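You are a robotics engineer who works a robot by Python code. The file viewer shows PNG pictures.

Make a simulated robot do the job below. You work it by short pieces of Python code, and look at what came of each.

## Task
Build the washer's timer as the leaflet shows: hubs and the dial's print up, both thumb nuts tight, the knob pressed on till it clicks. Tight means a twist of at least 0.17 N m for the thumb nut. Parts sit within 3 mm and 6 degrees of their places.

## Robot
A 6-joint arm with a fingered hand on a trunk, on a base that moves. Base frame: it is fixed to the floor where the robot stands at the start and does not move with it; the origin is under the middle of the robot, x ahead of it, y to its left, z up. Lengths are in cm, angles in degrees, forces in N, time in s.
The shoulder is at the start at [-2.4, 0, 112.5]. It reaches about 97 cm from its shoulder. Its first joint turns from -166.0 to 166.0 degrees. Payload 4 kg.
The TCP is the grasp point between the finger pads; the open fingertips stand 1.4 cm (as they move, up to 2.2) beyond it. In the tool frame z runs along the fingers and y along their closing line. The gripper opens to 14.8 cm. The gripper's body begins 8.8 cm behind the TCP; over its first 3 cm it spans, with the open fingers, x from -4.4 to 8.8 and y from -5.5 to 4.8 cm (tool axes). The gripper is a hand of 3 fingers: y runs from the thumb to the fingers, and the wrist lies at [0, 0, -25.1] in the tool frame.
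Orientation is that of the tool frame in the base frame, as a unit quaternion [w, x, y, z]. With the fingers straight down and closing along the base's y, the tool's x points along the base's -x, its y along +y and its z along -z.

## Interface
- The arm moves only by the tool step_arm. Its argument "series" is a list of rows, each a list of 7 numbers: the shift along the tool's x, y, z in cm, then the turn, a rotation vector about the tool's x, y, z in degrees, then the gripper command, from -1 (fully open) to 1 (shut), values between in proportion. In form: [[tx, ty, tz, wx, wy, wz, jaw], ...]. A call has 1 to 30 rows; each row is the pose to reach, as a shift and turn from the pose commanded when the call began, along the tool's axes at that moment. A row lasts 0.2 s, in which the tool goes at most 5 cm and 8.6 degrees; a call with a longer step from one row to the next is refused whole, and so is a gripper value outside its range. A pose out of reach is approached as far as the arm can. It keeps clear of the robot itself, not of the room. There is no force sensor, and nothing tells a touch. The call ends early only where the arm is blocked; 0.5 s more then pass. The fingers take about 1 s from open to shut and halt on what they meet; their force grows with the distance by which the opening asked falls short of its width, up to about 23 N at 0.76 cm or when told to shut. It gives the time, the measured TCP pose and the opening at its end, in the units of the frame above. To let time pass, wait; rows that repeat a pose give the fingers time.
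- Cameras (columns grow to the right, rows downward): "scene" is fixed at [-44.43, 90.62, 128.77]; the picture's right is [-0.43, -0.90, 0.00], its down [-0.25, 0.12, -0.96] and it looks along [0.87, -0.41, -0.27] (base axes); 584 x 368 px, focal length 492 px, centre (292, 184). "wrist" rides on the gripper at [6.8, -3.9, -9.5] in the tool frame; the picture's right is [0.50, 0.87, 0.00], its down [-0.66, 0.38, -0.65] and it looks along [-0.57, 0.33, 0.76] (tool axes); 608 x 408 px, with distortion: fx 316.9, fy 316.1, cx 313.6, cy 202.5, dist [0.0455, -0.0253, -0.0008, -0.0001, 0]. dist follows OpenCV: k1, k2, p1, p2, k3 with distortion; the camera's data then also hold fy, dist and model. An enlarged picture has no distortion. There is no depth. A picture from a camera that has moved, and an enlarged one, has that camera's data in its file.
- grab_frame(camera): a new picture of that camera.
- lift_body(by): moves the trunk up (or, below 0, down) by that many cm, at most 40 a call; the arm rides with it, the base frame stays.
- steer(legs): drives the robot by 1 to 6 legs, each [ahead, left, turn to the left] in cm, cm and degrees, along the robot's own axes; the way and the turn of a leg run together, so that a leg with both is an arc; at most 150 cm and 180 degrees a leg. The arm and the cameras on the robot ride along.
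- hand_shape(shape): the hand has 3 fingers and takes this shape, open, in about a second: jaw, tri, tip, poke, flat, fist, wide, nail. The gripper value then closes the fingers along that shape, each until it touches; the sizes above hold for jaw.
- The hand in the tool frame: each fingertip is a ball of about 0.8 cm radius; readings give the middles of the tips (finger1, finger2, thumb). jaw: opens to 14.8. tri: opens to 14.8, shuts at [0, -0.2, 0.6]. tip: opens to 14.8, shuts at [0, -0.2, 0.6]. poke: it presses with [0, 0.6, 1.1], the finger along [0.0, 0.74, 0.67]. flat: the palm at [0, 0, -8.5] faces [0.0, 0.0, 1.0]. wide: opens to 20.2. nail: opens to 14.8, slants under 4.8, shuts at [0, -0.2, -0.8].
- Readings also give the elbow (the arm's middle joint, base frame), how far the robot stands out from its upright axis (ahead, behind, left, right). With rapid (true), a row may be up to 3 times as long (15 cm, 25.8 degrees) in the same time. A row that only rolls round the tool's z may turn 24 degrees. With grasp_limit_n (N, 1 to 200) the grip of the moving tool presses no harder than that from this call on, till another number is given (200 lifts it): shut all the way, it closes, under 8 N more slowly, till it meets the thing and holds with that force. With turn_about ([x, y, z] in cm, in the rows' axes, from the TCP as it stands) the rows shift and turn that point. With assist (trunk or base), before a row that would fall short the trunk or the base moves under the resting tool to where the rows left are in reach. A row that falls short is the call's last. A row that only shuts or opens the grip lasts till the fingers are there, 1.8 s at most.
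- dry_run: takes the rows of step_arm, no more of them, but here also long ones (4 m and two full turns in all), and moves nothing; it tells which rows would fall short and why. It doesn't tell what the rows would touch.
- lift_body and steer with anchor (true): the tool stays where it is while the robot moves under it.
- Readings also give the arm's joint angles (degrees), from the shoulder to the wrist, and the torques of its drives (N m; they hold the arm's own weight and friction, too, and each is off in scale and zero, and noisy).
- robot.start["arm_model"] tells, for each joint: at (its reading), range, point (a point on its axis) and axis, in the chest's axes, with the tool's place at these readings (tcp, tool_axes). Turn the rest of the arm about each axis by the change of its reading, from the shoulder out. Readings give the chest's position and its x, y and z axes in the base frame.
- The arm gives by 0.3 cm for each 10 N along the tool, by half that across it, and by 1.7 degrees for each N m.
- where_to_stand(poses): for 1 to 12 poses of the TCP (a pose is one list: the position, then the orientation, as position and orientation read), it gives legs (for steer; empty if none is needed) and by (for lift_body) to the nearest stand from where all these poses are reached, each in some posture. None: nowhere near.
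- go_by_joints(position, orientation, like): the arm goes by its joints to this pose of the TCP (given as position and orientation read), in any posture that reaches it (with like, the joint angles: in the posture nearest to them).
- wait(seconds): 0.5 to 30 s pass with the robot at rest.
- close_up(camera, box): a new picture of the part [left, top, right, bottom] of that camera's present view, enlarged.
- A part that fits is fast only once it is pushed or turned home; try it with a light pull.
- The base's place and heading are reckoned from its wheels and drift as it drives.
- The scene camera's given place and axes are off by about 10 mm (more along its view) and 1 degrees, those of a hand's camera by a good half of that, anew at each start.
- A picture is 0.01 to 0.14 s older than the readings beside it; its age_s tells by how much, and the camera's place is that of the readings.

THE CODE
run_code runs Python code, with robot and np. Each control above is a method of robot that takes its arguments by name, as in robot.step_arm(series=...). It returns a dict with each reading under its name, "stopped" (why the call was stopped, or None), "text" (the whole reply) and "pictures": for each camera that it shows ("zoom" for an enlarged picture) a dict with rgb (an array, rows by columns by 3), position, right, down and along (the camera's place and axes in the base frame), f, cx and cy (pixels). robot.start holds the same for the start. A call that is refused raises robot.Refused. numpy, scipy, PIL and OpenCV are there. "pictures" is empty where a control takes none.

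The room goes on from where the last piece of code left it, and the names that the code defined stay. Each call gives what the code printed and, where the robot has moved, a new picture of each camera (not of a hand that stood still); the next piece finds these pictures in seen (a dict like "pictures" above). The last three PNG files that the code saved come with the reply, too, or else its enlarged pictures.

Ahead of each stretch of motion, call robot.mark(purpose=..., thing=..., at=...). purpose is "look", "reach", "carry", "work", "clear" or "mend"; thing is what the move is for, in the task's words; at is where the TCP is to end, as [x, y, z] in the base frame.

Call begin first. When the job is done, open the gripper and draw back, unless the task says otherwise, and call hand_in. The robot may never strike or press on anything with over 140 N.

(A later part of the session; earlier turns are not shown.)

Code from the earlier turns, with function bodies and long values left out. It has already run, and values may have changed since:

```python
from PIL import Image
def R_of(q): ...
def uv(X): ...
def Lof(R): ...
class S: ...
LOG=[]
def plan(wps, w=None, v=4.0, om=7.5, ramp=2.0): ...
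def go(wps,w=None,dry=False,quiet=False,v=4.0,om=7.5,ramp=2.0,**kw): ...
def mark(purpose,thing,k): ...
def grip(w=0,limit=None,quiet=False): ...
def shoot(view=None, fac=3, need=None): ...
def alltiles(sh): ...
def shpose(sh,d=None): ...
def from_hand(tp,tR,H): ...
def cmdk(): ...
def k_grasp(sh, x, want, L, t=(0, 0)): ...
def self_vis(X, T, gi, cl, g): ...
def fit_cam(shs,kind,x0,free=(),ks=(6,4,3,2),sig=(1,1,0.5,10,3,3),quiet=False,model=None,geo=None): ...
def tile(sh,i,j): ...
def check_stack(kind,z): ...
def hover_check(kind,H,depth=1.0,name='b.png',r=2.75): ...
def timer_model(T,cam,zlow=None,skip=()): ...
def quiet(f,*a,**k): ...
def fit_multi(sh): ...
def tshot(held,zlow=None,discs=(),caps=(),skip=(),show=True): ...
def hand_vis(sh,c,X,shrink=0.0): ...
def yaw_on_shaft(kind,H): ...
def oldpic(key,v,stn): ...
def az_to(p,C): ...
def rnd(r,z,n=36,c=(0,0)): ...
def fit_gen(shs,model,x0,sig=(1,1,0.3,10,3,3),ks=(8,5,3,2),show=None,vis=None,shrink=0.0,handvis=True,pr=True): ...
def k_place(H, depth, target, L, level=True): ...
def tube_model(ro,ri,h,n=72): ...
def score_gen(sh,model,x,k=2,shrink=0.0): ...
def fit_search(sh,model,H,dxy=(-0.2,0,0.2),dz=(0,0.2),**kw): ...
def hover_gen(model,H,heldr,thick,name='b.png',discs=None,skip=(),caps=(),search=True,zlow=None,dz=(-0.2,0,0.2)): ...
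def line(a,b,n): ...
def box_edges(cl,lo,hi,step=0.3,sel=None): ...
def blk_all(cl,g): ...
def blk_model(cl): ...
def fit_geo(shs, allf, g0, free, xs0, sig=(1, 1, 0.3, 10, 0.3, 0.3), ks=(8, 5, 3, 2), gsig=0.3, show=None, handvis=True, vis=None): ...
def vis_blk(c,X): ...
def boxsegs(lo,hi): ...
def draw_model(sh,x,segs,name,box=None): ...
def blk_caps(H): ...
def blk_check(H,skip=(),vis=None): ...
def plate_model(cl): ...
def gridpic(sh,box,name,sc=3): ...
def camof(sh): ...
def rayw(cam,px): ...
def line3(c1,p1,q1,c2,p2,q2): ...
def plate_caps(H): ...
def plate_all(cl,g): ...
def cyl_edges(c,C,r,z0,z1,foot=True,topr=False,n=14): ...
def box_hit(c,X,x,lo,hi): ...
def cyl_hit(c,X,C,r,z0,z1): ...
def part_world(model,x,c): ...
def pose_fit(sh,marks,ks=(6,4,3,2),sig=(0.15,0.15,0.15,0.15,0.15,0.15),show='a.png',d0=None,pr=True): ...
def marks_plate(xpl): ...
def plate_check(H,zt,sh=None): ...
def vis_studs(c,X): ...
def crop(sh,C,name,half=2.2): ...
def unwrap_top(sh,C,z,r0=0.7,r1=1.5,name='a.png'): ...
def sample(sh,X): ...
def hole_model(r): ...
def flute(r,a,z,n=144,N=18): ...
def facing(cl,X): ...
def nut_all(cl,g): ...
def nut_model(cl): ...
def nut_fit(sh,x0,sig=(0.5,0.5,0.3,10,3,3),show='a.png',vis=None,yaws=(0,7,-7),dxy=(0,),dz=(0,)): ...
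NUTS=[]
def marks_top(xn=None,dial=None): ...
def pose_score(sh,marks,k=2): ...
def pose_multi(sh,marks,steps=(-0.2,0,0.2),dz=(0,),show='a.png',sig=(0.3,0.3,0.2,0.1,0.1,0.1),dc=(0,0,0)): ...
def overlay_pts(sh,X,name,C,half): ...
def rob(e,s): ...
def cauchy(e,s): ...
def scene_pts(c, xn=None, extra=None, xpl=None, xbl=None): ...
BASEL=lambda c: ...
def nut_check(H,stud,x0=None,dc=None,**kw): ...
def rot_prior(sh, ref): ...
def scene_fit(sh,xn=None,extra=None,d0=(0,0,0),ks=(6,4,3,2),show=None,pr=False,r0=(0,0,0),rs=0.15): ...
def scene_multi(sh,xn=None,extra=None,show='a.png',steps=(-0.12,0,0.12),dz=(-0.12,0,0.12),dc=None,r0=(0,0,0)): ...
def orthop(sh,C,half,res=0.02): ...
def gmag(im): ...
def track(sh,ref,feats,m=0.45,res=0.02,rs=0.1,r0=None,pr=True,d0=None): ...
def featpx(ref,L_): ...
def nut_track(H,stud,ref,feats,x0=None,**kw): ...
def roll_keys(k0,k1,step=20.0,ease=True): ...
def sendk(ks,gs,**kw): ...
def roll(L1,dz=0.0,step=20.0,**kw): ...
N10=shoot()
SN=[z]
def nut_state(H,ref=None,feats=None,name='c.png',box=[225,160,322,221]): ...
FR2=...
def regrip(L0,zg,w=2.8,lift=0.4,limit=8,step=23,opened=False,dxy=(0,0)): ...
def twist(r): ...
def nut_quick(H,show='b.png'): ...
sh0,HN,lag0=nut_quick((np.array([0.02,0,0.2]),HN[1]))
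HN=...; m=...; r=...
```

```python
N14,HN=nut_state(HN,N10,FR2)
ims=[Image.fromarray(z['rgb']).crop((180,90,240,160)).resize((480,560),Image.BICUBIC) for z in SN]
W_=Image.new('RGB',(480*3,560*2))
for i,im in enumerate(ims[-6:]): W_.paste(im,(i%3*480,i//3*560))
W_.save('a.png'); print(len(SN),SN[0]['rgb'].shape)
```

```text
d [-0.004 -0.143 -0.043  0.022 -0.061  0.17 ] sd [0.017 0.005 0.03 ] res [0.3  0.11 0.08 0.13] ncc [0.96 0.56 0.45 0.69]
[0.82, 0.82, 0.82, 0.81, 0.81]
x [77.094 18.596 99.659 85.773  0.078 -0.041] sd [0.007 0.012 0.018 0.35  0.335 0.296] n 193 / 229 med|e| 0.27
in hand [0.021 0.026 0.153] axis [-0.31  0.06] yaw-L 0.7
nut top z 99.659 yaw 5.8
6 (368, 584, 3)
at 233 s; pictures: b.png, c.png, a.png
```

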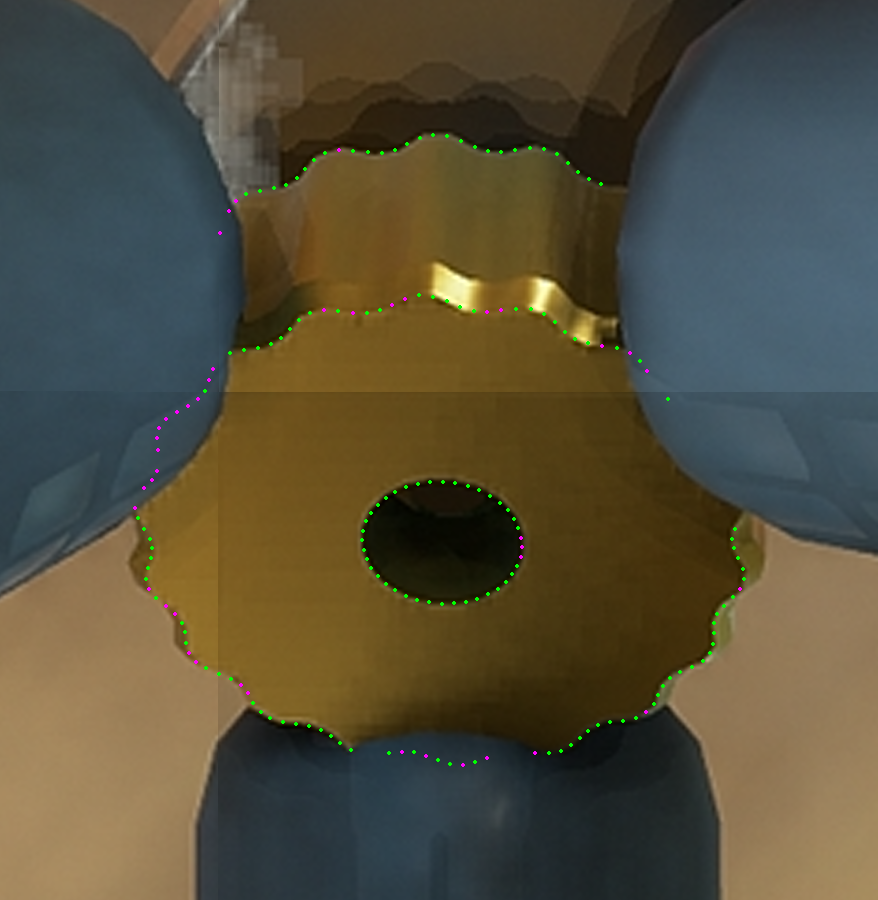

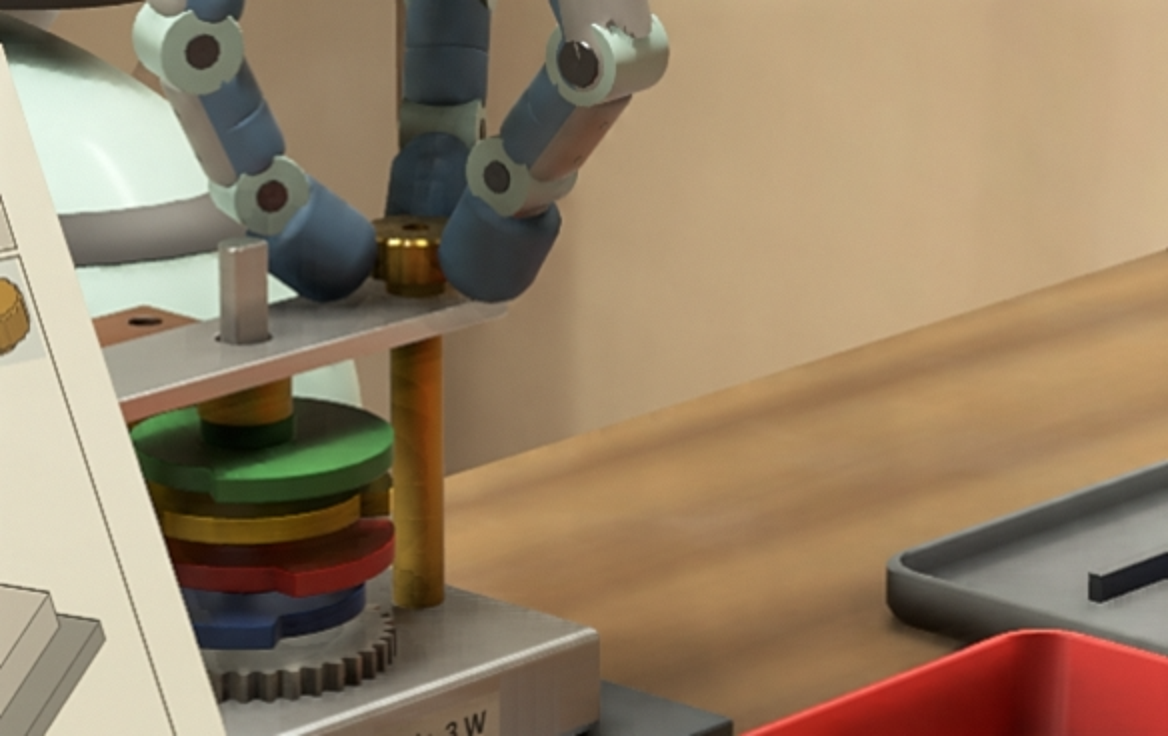

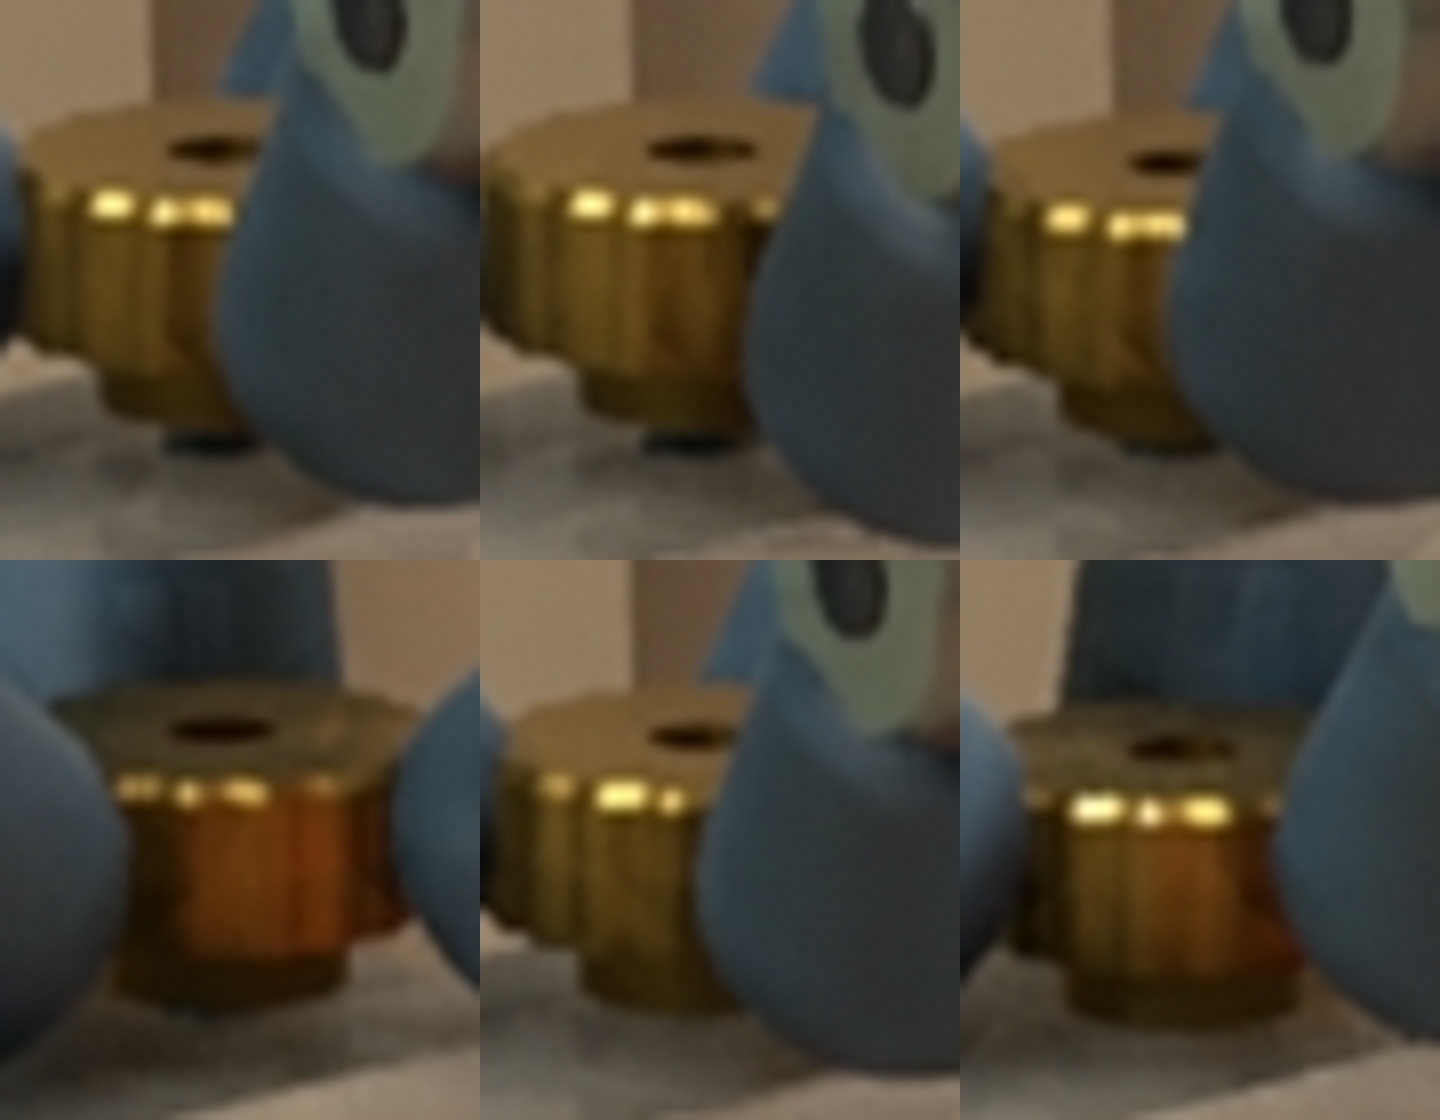

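```python
r=regrip(245,99.86,limit=12); twist(r)
sh0,HN,lag0=nut_quick((np.array([0.02,0,0.2]),HN[1]))
for L1 in(175,105,35,-35):
    r=roll(L1,dz=-0.015,step=15); m=twist(r); sh1,HN,lag=nut_quick(HN)
    if abs((lag-lag0+10)%20-10)>3.5 or abs(r['joint torques'][6]+0.11)>0.12 or abs(m)>0.17: break
```

```text
t 239.0 uvz [77.037 18.543 99.81 ] L 244.97 tilt [ 0.355 -0.071] err [-0.014 -0.072 -0.05 ] w 1.95 stop None
  tips [[1.48, 0.8, 0.5], [-1.46, 0.82, 0.43], [-0.06, -1.6, 0.51]] j [119.9, 26.7, 0.0, 109.6, 8.7, 48.1, -161.2] tq [2.04, -17.89, -0.81, -5.72, 0.04, -0.09, -0.11] trunk [-27.5, 4.2]
   j7 -161.2 tq7 -0.11 tangential [-0.05  0.02 -0.06] mean -0.029 L lag -0.03
   in hand [0.063 0.078 0.139] yaw-L 0.5 world yaw 5.5 score 0.80
t 241.0 uvz [77.091 18.544 99.82 ] L 175.17 tilt [ 0.096 -0.31 ] err [ 0.04  -0.071 -0.025] w 1.95 stop None
  tips [[1.48, 0.8, 0.5], [-1.46, 0.82, 0.43], [-0.06, -1.6, 0.51]] j [120.0, 26.6, 0.0, 109.7, 9.1, 48.0, -91.8] tq [0.57, -18.52, -0.81, -6.84, 0.5, -0.09, -0.09] trunk [-27.5, 4.2]
   j7 -91.8 tq7 -0.09 tangential [-0.05  0.02 -0.06] mean -0.029 L lag 0.17
   in hand [0.085 0.048 0.155] yaw-L 0.7 world yaw 15.9 score 0.81
t 242.6 uvz [77.255 18.524 99.84 ] L 105.01 tilt [ 0.104 -0.204] err [ 0.204 -0.09   0.01 ] w 1.95 stop None
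  tips [[1.48, 0.8, 0.5], [-1.46, 0.82, 0.43], [-0.06, -1.6, 0.51]] j [120.0, 26.7, 0.0, 109.7, 9.0, 48.1, -21.6] tq [2.86, -18.98, -0.67, -7.94, 0.13, -0.71, -0.11] trunk [-27.5, 4.2]
   j7 -21.6 tq7 -0.11 tangential [-0.05  0.02 -0.06] mean -0.029 L lag 0.01
   in hand [0.093 0.021 0.159] yaw-L 0.4 world yaw 5.5 score 0.77
t 244.1 uvz [77.209 18.488 99.86 ] L 34.72 tilt [ 0.227 -0.032] err [ 0.158 -0.127  0.045] w 1.83 stop None
  tips [[1.46, 0.81, 0.53], [-1.46, 0.82, 0.43], [0.05, -1.66, 0.59]] j [119.9, 26.7, 0.0, 109.6, 8.8, 48.1, 48.9] tq [2.64, -18.68, -1.15, -7.72, 0.14, -0.67, -0.06] trunk [-27.5, 4.2]
   j7 48.9 tq7 -0.06 tangential [-0.03  0.02  0.05] mean 0.014 L lag -0.28
   in hand [ 0.038 -0.005  0.197] yaw-L 0.9 world yaw 15.7 score 0.78
t 245.7 uvz [77.081 18.601 99.8  ] L 324.98 tilt [ 0.006 -0.162] err [ 0.03  -0.014  0.   ] w 1.81 stop None
  tips [[1.47, 0.58, 0.66], [-1.41, 0.96, 0.61], [0.05, -1.66, 0.59]] j [119.9, 26.6, 0.0, 109.7, 8.9, 47.9, 118.7] tq [2.93, -18.64, -0.89, -7.07, -0.06, -0.54, -0.03] trunk [-27.5, 4.2]
   j7 118.7 tq7 -0.03 tangential [-0.23 -0.13  0.05] mean -0.103 L lag -0.02
   in hand [0.03  0.066 0.236] yaw-L 14.5 world yaw 19.4 score 0.81
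at 246 s; pictures: scene, wrist, b.png
```

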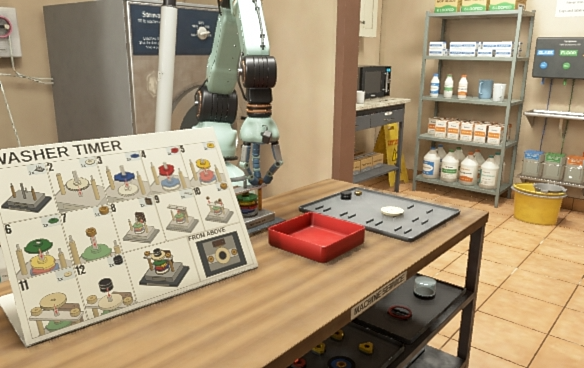

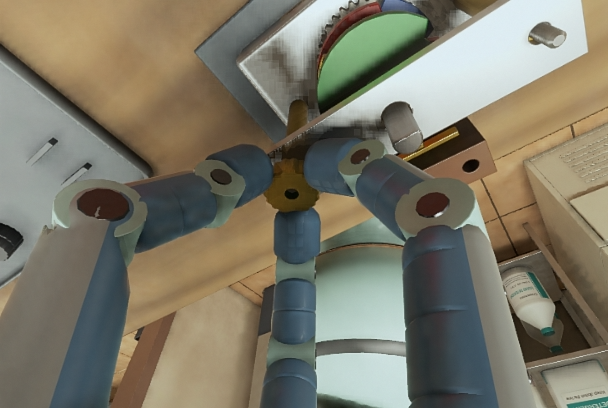

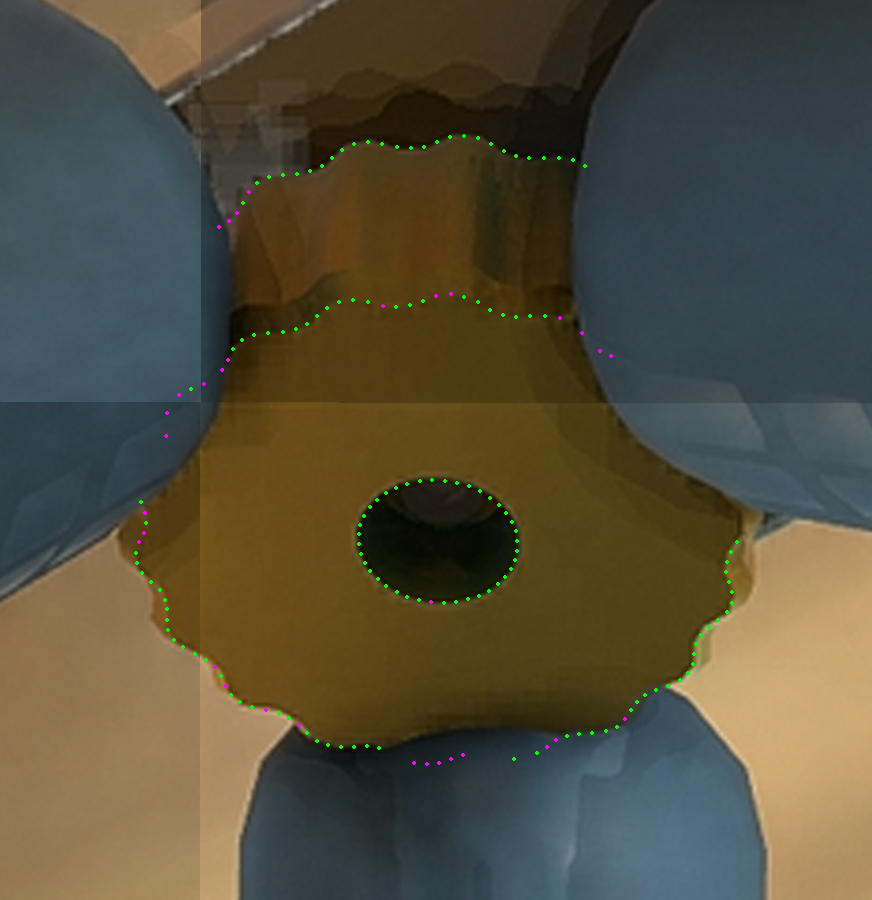

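```python
base=[l[2]['joint torques'][6] for l in LOG[-40:-1]]; print('baseline tq7 %.3f +- %.3f'%(np.mean(base),np.std(base)))
k0=cmdk(); ks=[k0+[0,0,-0.02,0,0,0],k0+[0,0,-0.04,-5,0,0],k0+[0,0,-0.05,-12,0,0],k0+[0,0,-0.05,-20,0,0]]
r=sendk(ks,[1.0]*4,grasp_limit_n=200); twist(r); sh1,HN,lag=nut_quick(HN)
```

```text
baseline tq7 -0.102 +- 0.034
t 247.0 uvz [76.876 18.54  99.68 ] L 305.42 tilt [-0.091 -0.069] err [-0.176 -0.075 -0.07 ] w 1.98 stop None
  tips [[1.61, 0.37, 0.53], [-1.36, 0.76, 0.55], [0.04, -1.42, 0.47]] j [119.9, 26.7, 0.0, 109.7, 9.1, 47.7, 138.0] tq [4.32, -17.86, -0.82, -5.43, -0.68, 0.14, 0.04] trunk [-27.5, 4.2]
   j7 138.0 tq7 0.04 tangential [-0.48  0.02  0.04] mean -0.141 L lag 0.42
   in hand [0.036 0.186 0.154] yaw-L 7.5 world yaw 12.9 score 0.74
at 247 s; pictures: scene, wrist, b.png
```

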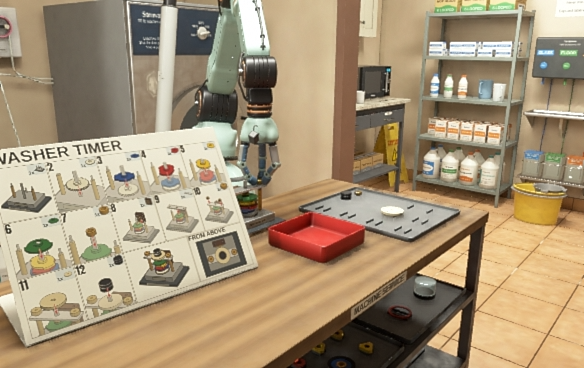

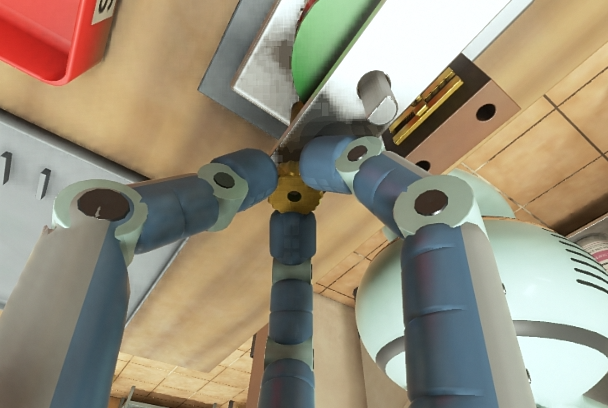

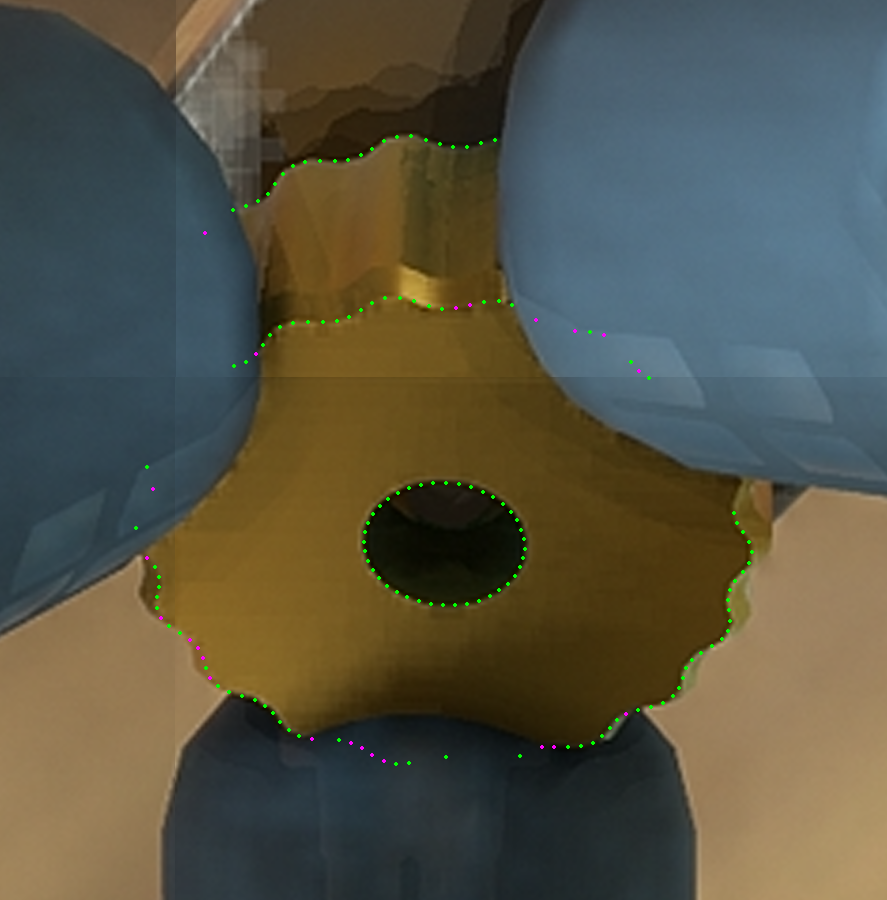

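```python
r=roll(-77,step=8); twist(r); sh1,HN,lag=nut_quick(HN)
```

```text
t 248.2 uvz [77.055 18.59  99.85 ] L 283.39 tilt [ 0.358 -0.207] err [ 0.004 -0.025  0.1  ] w 1.92 stop None
  tips [[1.2, 1.18, 0.48], [-1.49, 0.82, 0.47], [-0.08, -1.39, 0.51]] j [119.9, 26.9, 0.0, 109.3, 8.9, 48.3, 160.1] tq [3.2, -17.99, -0.88, -5.3, -0.03, 0.21, 0.15] trunk [-27.5, 4.2]
   j7 160.1 tq7 0.15 tangential [ 0.42  0.03 -0.08] mean 0.126 L lag 0.39
   in hand [0.004 0.141 0.177] yaw-L 11.0 world yaw 14.4 score 0.76
at 248 s; pictures: scene, wrist, b.png
```

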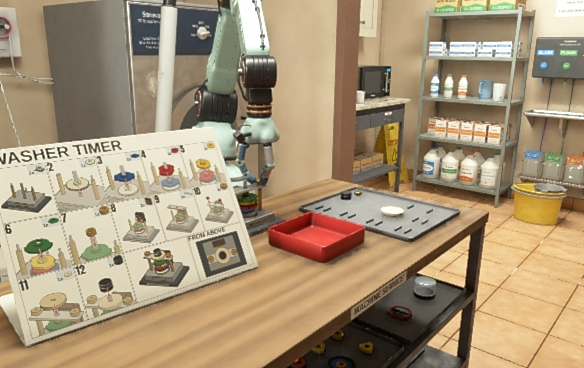

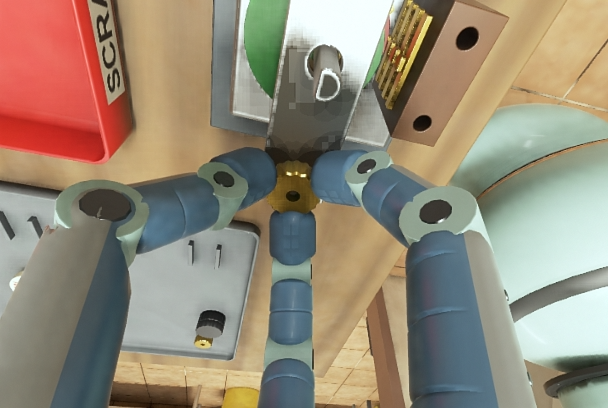

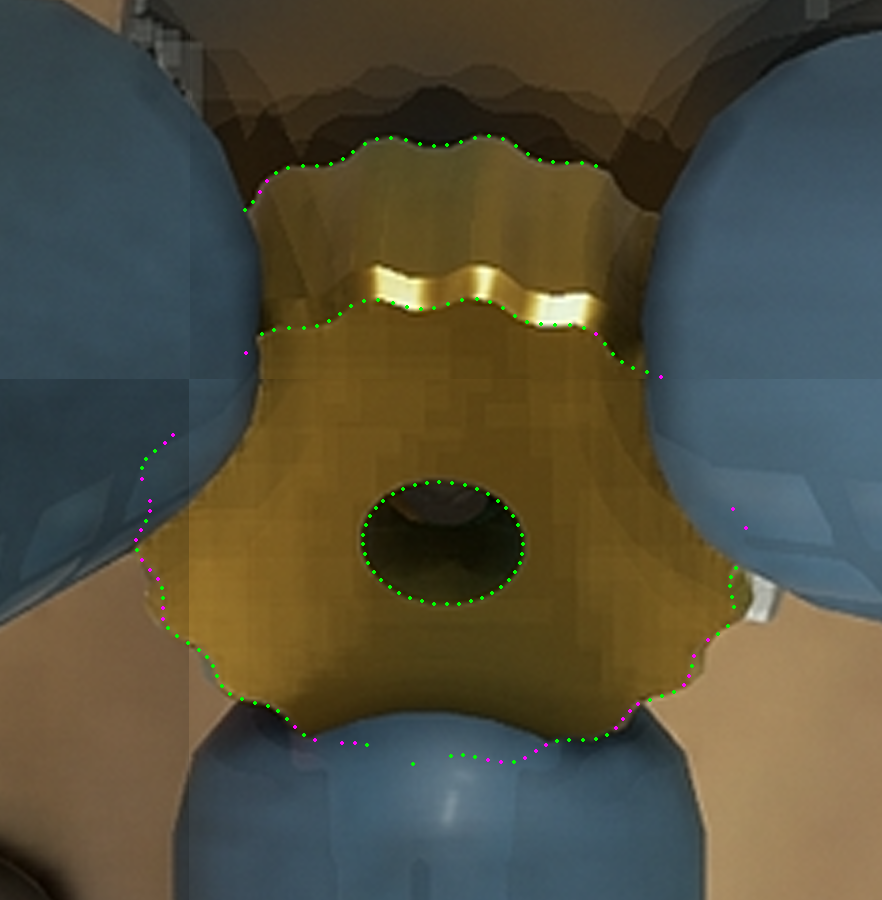

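```python
vals=[]
for i in range(3):
    r=robot.wait(seconds=0.5); S.r=r; vals.append(r['joint torques'][6]); twist(r)
print(np.mean(vals)+0.102)
sh1,HN,lag=nut_quick(HN)
fr=[(l[2]['time_s'],l[2]['joint torques'][6],round((Lof(R_of(l[2]['orientation']))-Lof(l[1])+180)%360-180,2)) for l in LOG[-26:]]; print(fr)
```

```text
j7 160.0 tq7 0.17 tangential [ 0.42  0.03 -0.05] mean 0.136 L lag 0.63
   j7 160.1 tq7 0.19 tangential [ 0.4   0.02 -0.05] mean 0.123 L lag 0.63
   j7 160.1 tq7 0.13 tangential [ 0.28  0.02 -0.05] mean 0.082 L lag 0.47
0.2653333333333333
   in hand [0.022 0.119 0.179] yaw-L 10.8 world yaw 14.2 score 0.76
[(205.1, -0.09, np.float64(0.23)), (206.3, -0.13, np.float64(-0.13)), (210.2, -0.12, np.float64(-0.31)), (211.2, -0.11, np.float64(0.01)), (214.9, -0.03, np.float64(-0.03)), (215.9, -0.05, np.float64(-0.13)), (218.1, -0.13, np.float64(-0.05)), (219.5, -0.14, np.float64(-0.18)), (220.9, -0.16, np.float64(-0.15)), (222.1, -0.13, np.float64(0.09)), (225.8, -0.06, np.float64(0.12)), (226.7, -0.12, np.float64(-0.03)), (228.0, -0.09, np.float64(-0.07)), (229.3, -0.11, np.float64(-0.25)), (230.6, -0.1, np.float64(-0.13)), (232.0, -0.14, np.float64(0.05)), (233.5, -0.13, np.float64(-0.25)), (234.5, -0.13, np.float64(0.01)), (237.9, -0.07, np.float64(0.12)), (239.0, -0.11, np.float64(-0.03)), (241.0, -0.09, np.float64(0.17)), (242.6, -0.11, np.float64(0.01)), (244.1, -0.06, np.float64(-0.28)), (245.7, -0.03, np.float64(-0.02)), (247.0, 0.04, np.float64(0.42)), (248.2, 0.15, np.float64(0.39))]
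at 250 s; pictures: scene, wrist, b.png
```

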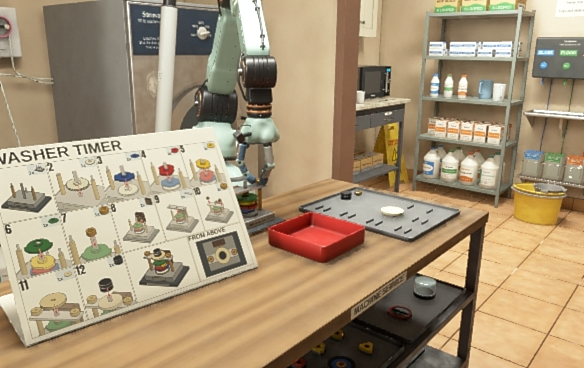

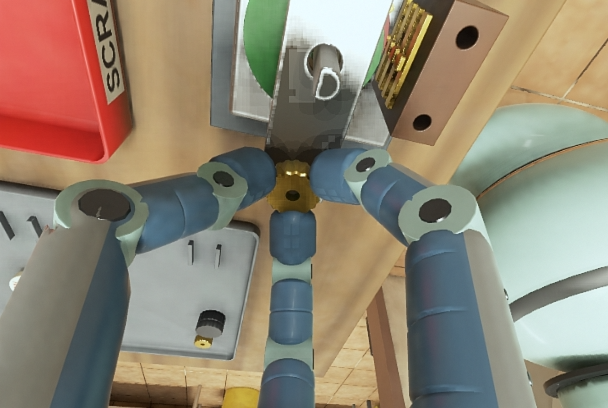

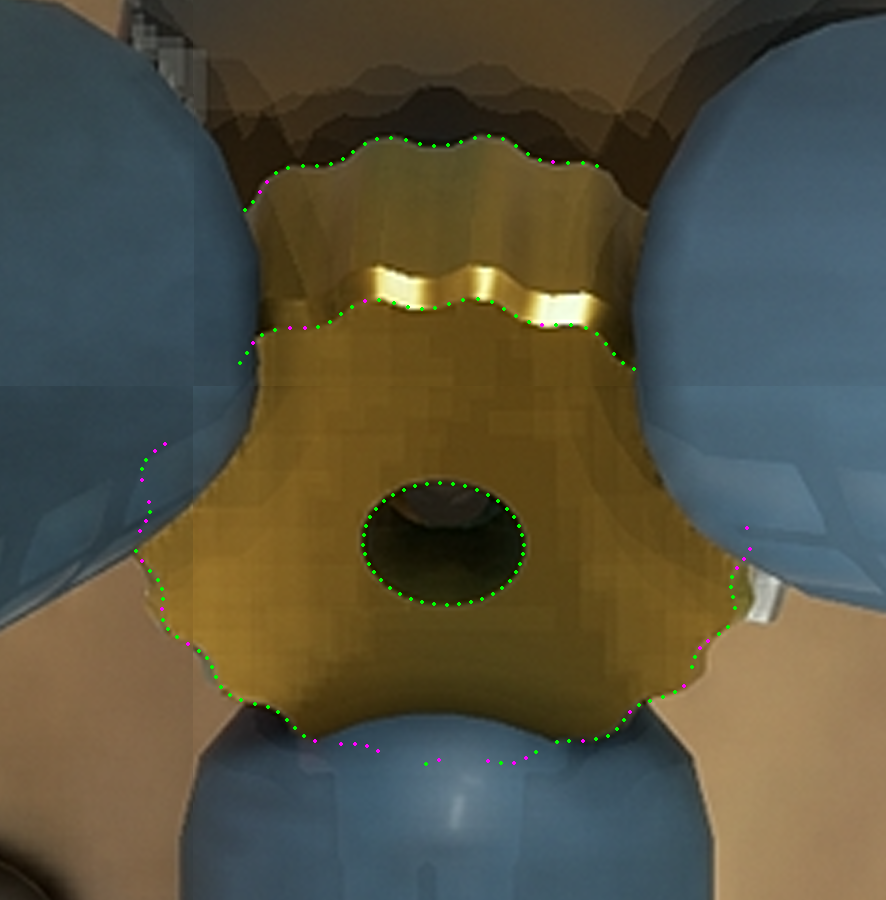

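```python
k0=cmdk(); NUT_R=np.array([77.07,18.6,99.58])
mark('clear','thumb nut',[k0[0],k0[1],102,k0[3],0,0])
r=grip(3.0)
N15,H_=nut_state(HN,N10,FR2); XNR=from_hand(*shpose(N15),H_); NUTS.append(XNR[:3].copy())
kh=[71.4,-17.55,92.6,140,0,0]
wps=[[k0[0],k0[1],101.2,-70,0,0],[76.8,17,103,-48,0,0],[75,4,102.5,25,0,0],[72.5,-12,98,100,0,0],[71.5,-17.2,94.3,133,0,0],kh]
out=plan(wps,3.5,om=8.2); print(len(out[0])); print(np.round(np.array(out[0])[:6],1))
```

```text
t 251.0 uvz [77.167 18.686 99.74 ] L 283.15 tilt [ 0.408 -0.31 ] err [ 0.115  0.071 -0.01 ] w 3.03 stop None
  tips [[1.87, 1.2, 0.61], [-2.02, 1.13, 0.61], [0.04, -2.18, 0.47]] j [120.0, 26.9, 0.0, 109.3, 8.9, 48.4, 160.5] tq [1.92, -17.5, -0.66, -5.44, 0.1, 0.04, -0.16] trunk [-27.5, 4.2]
d [-0.038 -0.012 -0.027  0.049 -0.027  0.119] sd [0.008 0.005 0.02 ] res [0.06 0.13 0.18 0.38 0.03 3.31 0.11] ncc [0.86 0.98 0.97 0.76 0.65 0.66 0.89]
[0.86, 0.86, 0.86, 0.86, 0.53]
x [77.066 18.593 99.598 95.485 -0.27  -0.236] sd [0.002 0.012 0.016 0.296 0.287 0.215] n 225 / 229 med|e| 0.24
in hand [-0.035  0.082  0.194] axis [-0.39  0.18] yaw-L 12.2
nut top z 99.598 yaw 15.5
29
[[ 77.1  18.6 100.2 -75.    0.   -0. ]
 [ 77.1  18.6 101.3 -69.    0.    0. ]
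 [ 77.   18.2 102.3 -60.9   0.    0. ]
 [ 76.9  17.5 102.9 -52.9   0.    0. ]
 [ 76.8  16.7 103.  -44.9   0.    0. ]
 [ 76.6  15.7 103.  -36.8   0.    0. ]]
at 251 s; pictures: scene, wrist, b.png, c.png
```

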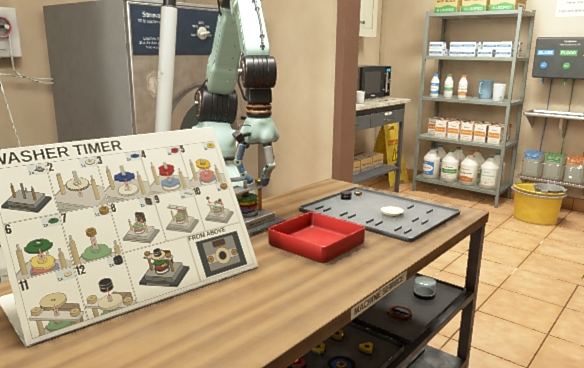

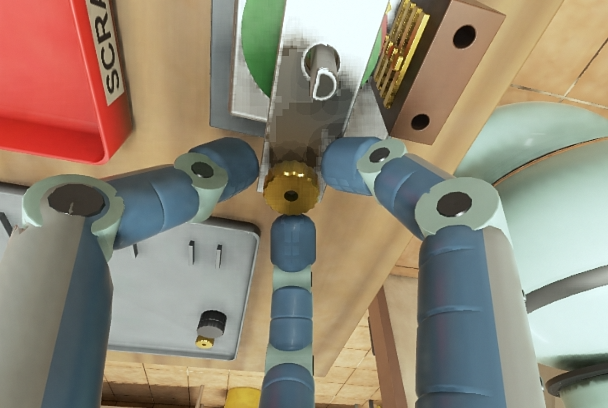

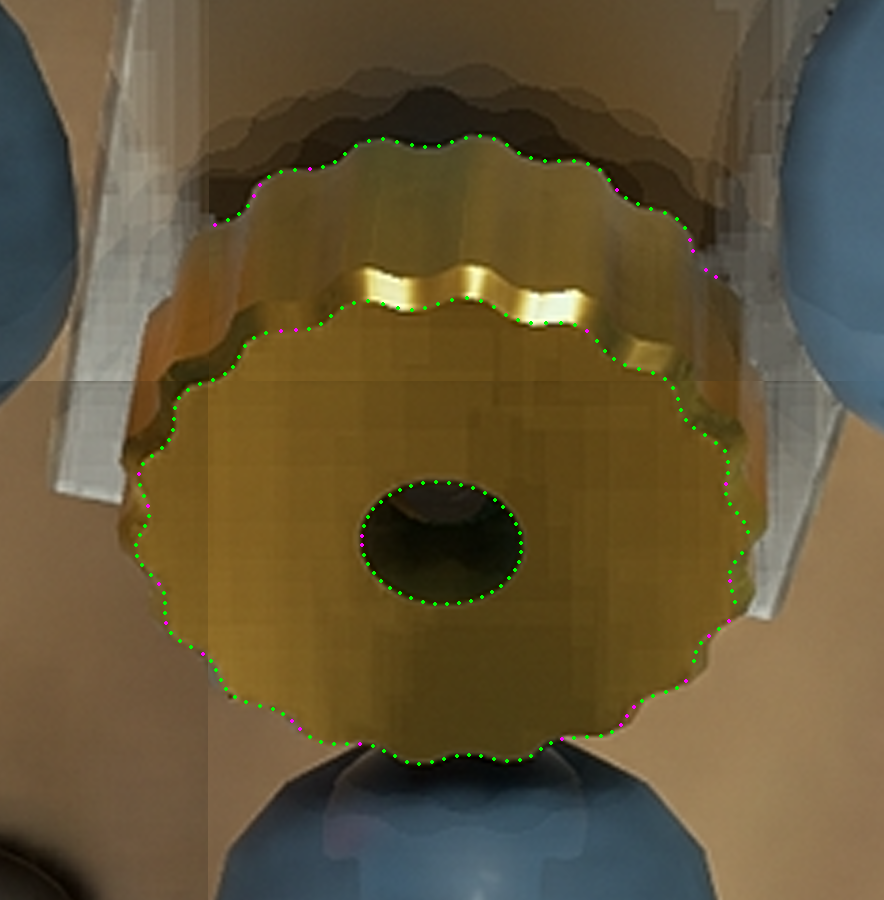

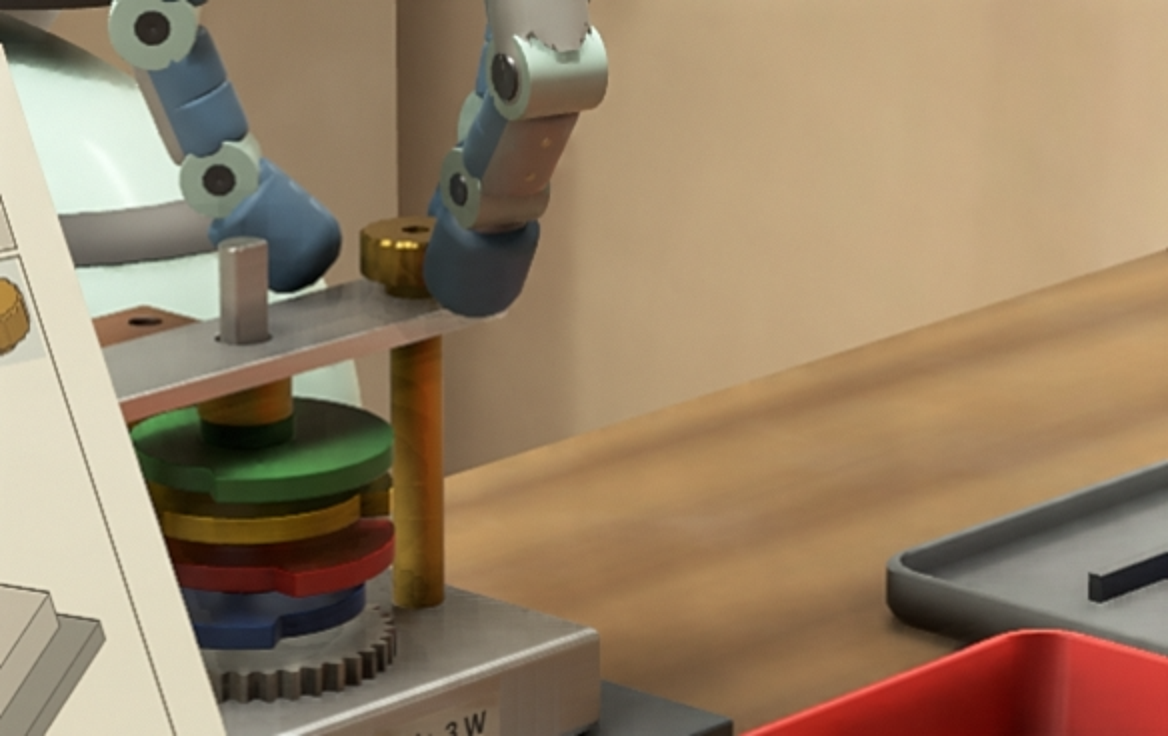

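```python
mark('reach','thumb nut',kh)
r=go(wps,w=3.5,om=8.2)
M1=shoot(); alltiles(M1)
xn,HN=nut_fit(M1,[71.4,-17.55,89.9,0,0,0],sig=(0.5,0.5,0.3,10,0.3,0.3),dxy=(-0.15,0.15))
```

```text
t 257.4 uvz [ 71.487 -17.68   92.65 ] L 139.99 tilt [0.163 0.161] err [ 0.087 -0.13   0.05 ] w 3.53 stop None
  tips [[2.21, 1.3, 0.63], [-2.17, 1.23, 0.58], [0.03, -2.52, 0.58]] j [73.5, 30.3, 0.0, 108.2, 11.1, 40.1, -12.1] tq [2.23, -19.71, -0.65, -4.7, 0.16, 0.06, -0.04] trunk [-27.5, 4.2]
[0.98, 0.98, 0.97, 0.25, 0.21]
x [ 71.531 -17.641  89.861  -8.167   0.103   0.088] sd [0.007 0.008 0.018 0.267 0.212 0.214] n 229 / 229 med|e| 0.16
in hand [ 0.081 -0.035  2.779] axis [-0.15 -0.3 ] yaw-L 11.8
at 257 s; pictures: scene, wrist, a.png
```

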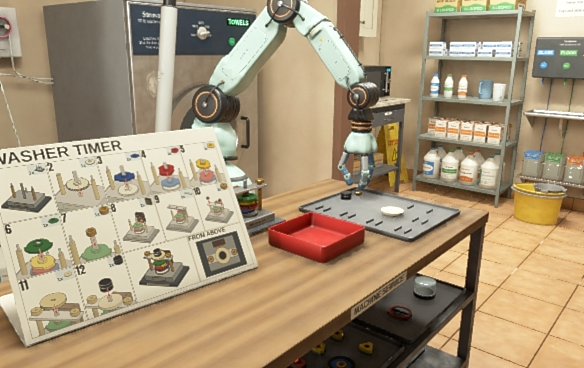

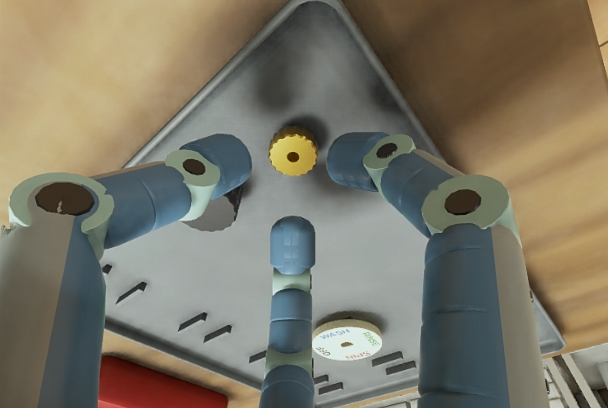

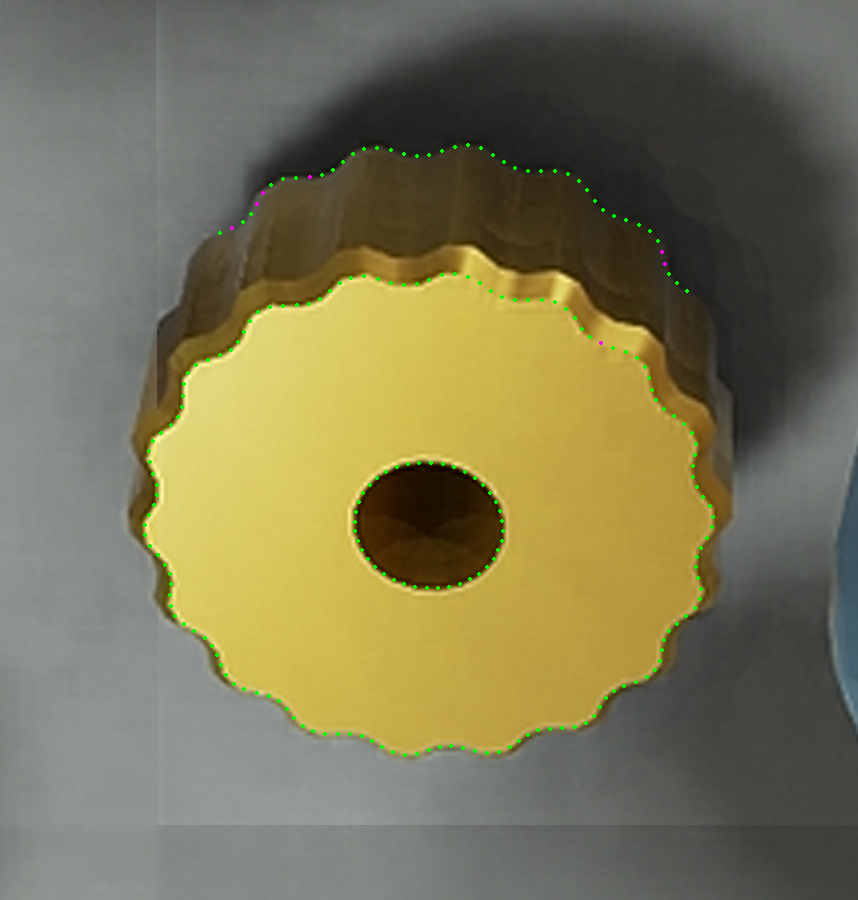

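```python
kg=k_grasp(M1,xn,[0.01,-0.01,0.2],140); print(kg,uv(shpose(M1)[0])-cmdk()[:3]); kg[2]=xn[2]+0.2
mark('reach','thumb nut',kg)
r=go([kg],v=0.9)
M2=shoot(); alltiles(M2); x2,H=nut_fit(M2,xn,sig=(0.5,0.5,0.3,10,0.3,0.3),show=None,yaws=(0,),dxy=(-0.1,0.1))
if np.hypot(*H[0][:2])<0.2 and 0.05<H[0][2]<0.35:
    r=grip(0,limit=8)
    M3=shoot(); alltiles(M3); x3,HN=nut_fit(M3,x2,dxy=(-0.1,0.1),dz=(0,0.15))
```

```text
[ 71.454 -17.6    90.021 140.      0.      0.   ] [ 0.064 -0.034  0.04 ]
t 258.7 uvz [ 71.495 -17.715  90.25 ] L 139.89 tilt [0.163 0.161] err [ 0.041 -0.115  0.189] w 3.53 stop None
  tips [[2.21, 1.3, 0.63], [-2.17, 1.23, 0.58], [0.03, -2.52, 0.58]] j [73.1, 32.9, 0.0, 108.5, 11.9, 37.1, -12.6] tq [2.03, -19.75, -0.92, -4.34, 0.12, 0.03, -0.13] trunk [-27.5, 4.2]
[0.94, 0.94, 0.94, 0.34]
x [ 71.503 -17.662  89.838  -8.061   0.131   0.214] sd [0.007 0.008 0.014 0.259 0.192 0.191] n 229 / 229 med|e| 0.20
in hand [ 0.056 -0.079  0.431] axis [-0.25 -0.37] yaw-L 12.0
at 259 s; pictures: scene, wrist, 1402_zoom.png, 1403_zoom.png, 1404_zoom.png
```

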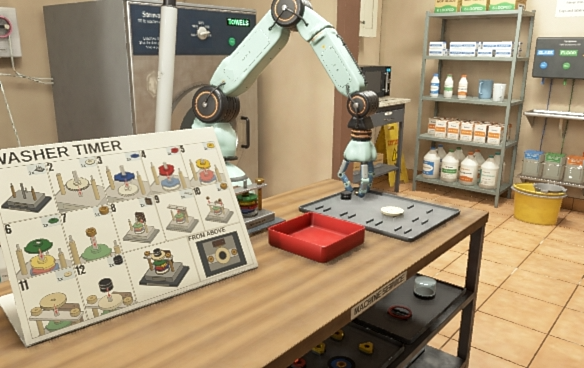

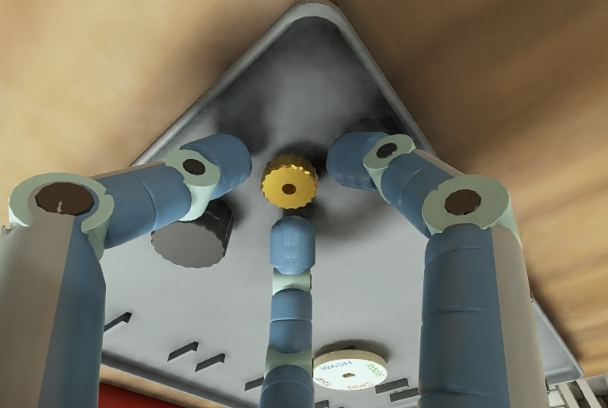

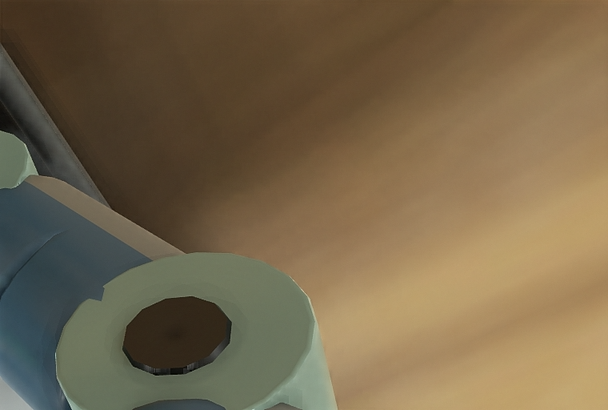

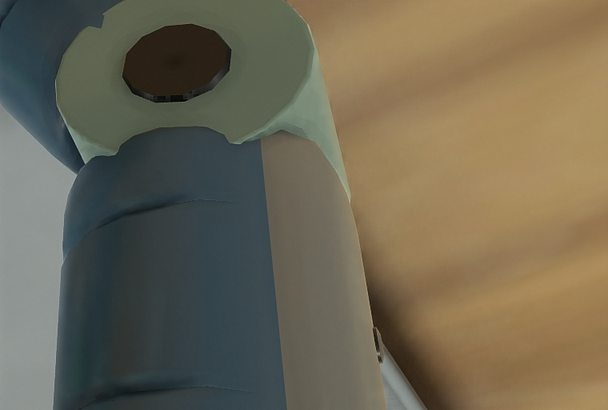

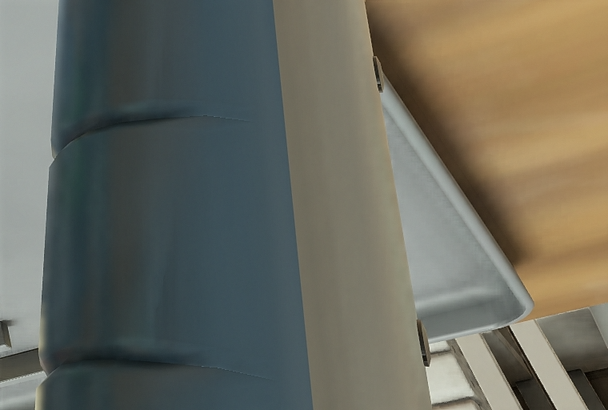

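```python
kg=cmdk()+[0.05,-0.02,-0.27,0,0,0]
r=go([kg],v=0.5)
r=grip(0,limit=8)
M3=shoot(); alltiles(M3); x3,HN=nut_fit(M3,x2,dxy=(-0.1,0.1),dz=(0,0.15))
crop(M2,(72.25,-12.5,89.8),'b.png',2.8); crop(M3,(72.25,-12.5,89.8),'c.png',2.8)
```

```text
t 259.5 uvz [ 71.569 -17.69   90.04 ] L 139.89 tilt [0.163 0.161] err [ 0.064 -0.07   0.249] w 3.53 stop None
  tips [[2.21, 1.3, 0.63], [-2.17, 1.23, 0.58], [0.03, -2.52, 0.58]] j [73.0, 33.2, 0.0, 108.6, 11.9, 36.7, -12.6] tq [2.59, -19.58, -0.7, -4.82, 0.15, 0.02, -0.12] trunk [-27.5, 4.2]
t 260.7 uvz [ 71.55  -17.683  90.03 ] L 139.89 tilt [0.163 0.161] err [ 0.046 -0.063  0.239] w 2.15 stop None
  tips [[1.4, 0.79, 0.48], [-1.38, 0.77, 0.56], [0.01, -1.87, 0.52]] j [73.0, 33.2, 0.0, 108.6, 12.0, 36.7, -12.6] tq [2.46, -19.79, -0.97, -4.54, 0.11, 0.05, -0.13] trunk [-27.5, 4.2]
[0.84, 0.84, 0.84, 0.84, 0.84]
x [ 71.583 -17.572  89.883  -5.782  -0.094   1.67 ] sd [0.008 0.01  0.016 0.306 0.264 0.262] n 197 / 230 med|e| 0.23
in hand [ 0.016 -0.076  0.061] axis [-1.78 -0.73] yaw-L 14.4
at 261 s; pictures: scene, wrist, a.png, b.png, c.png
```

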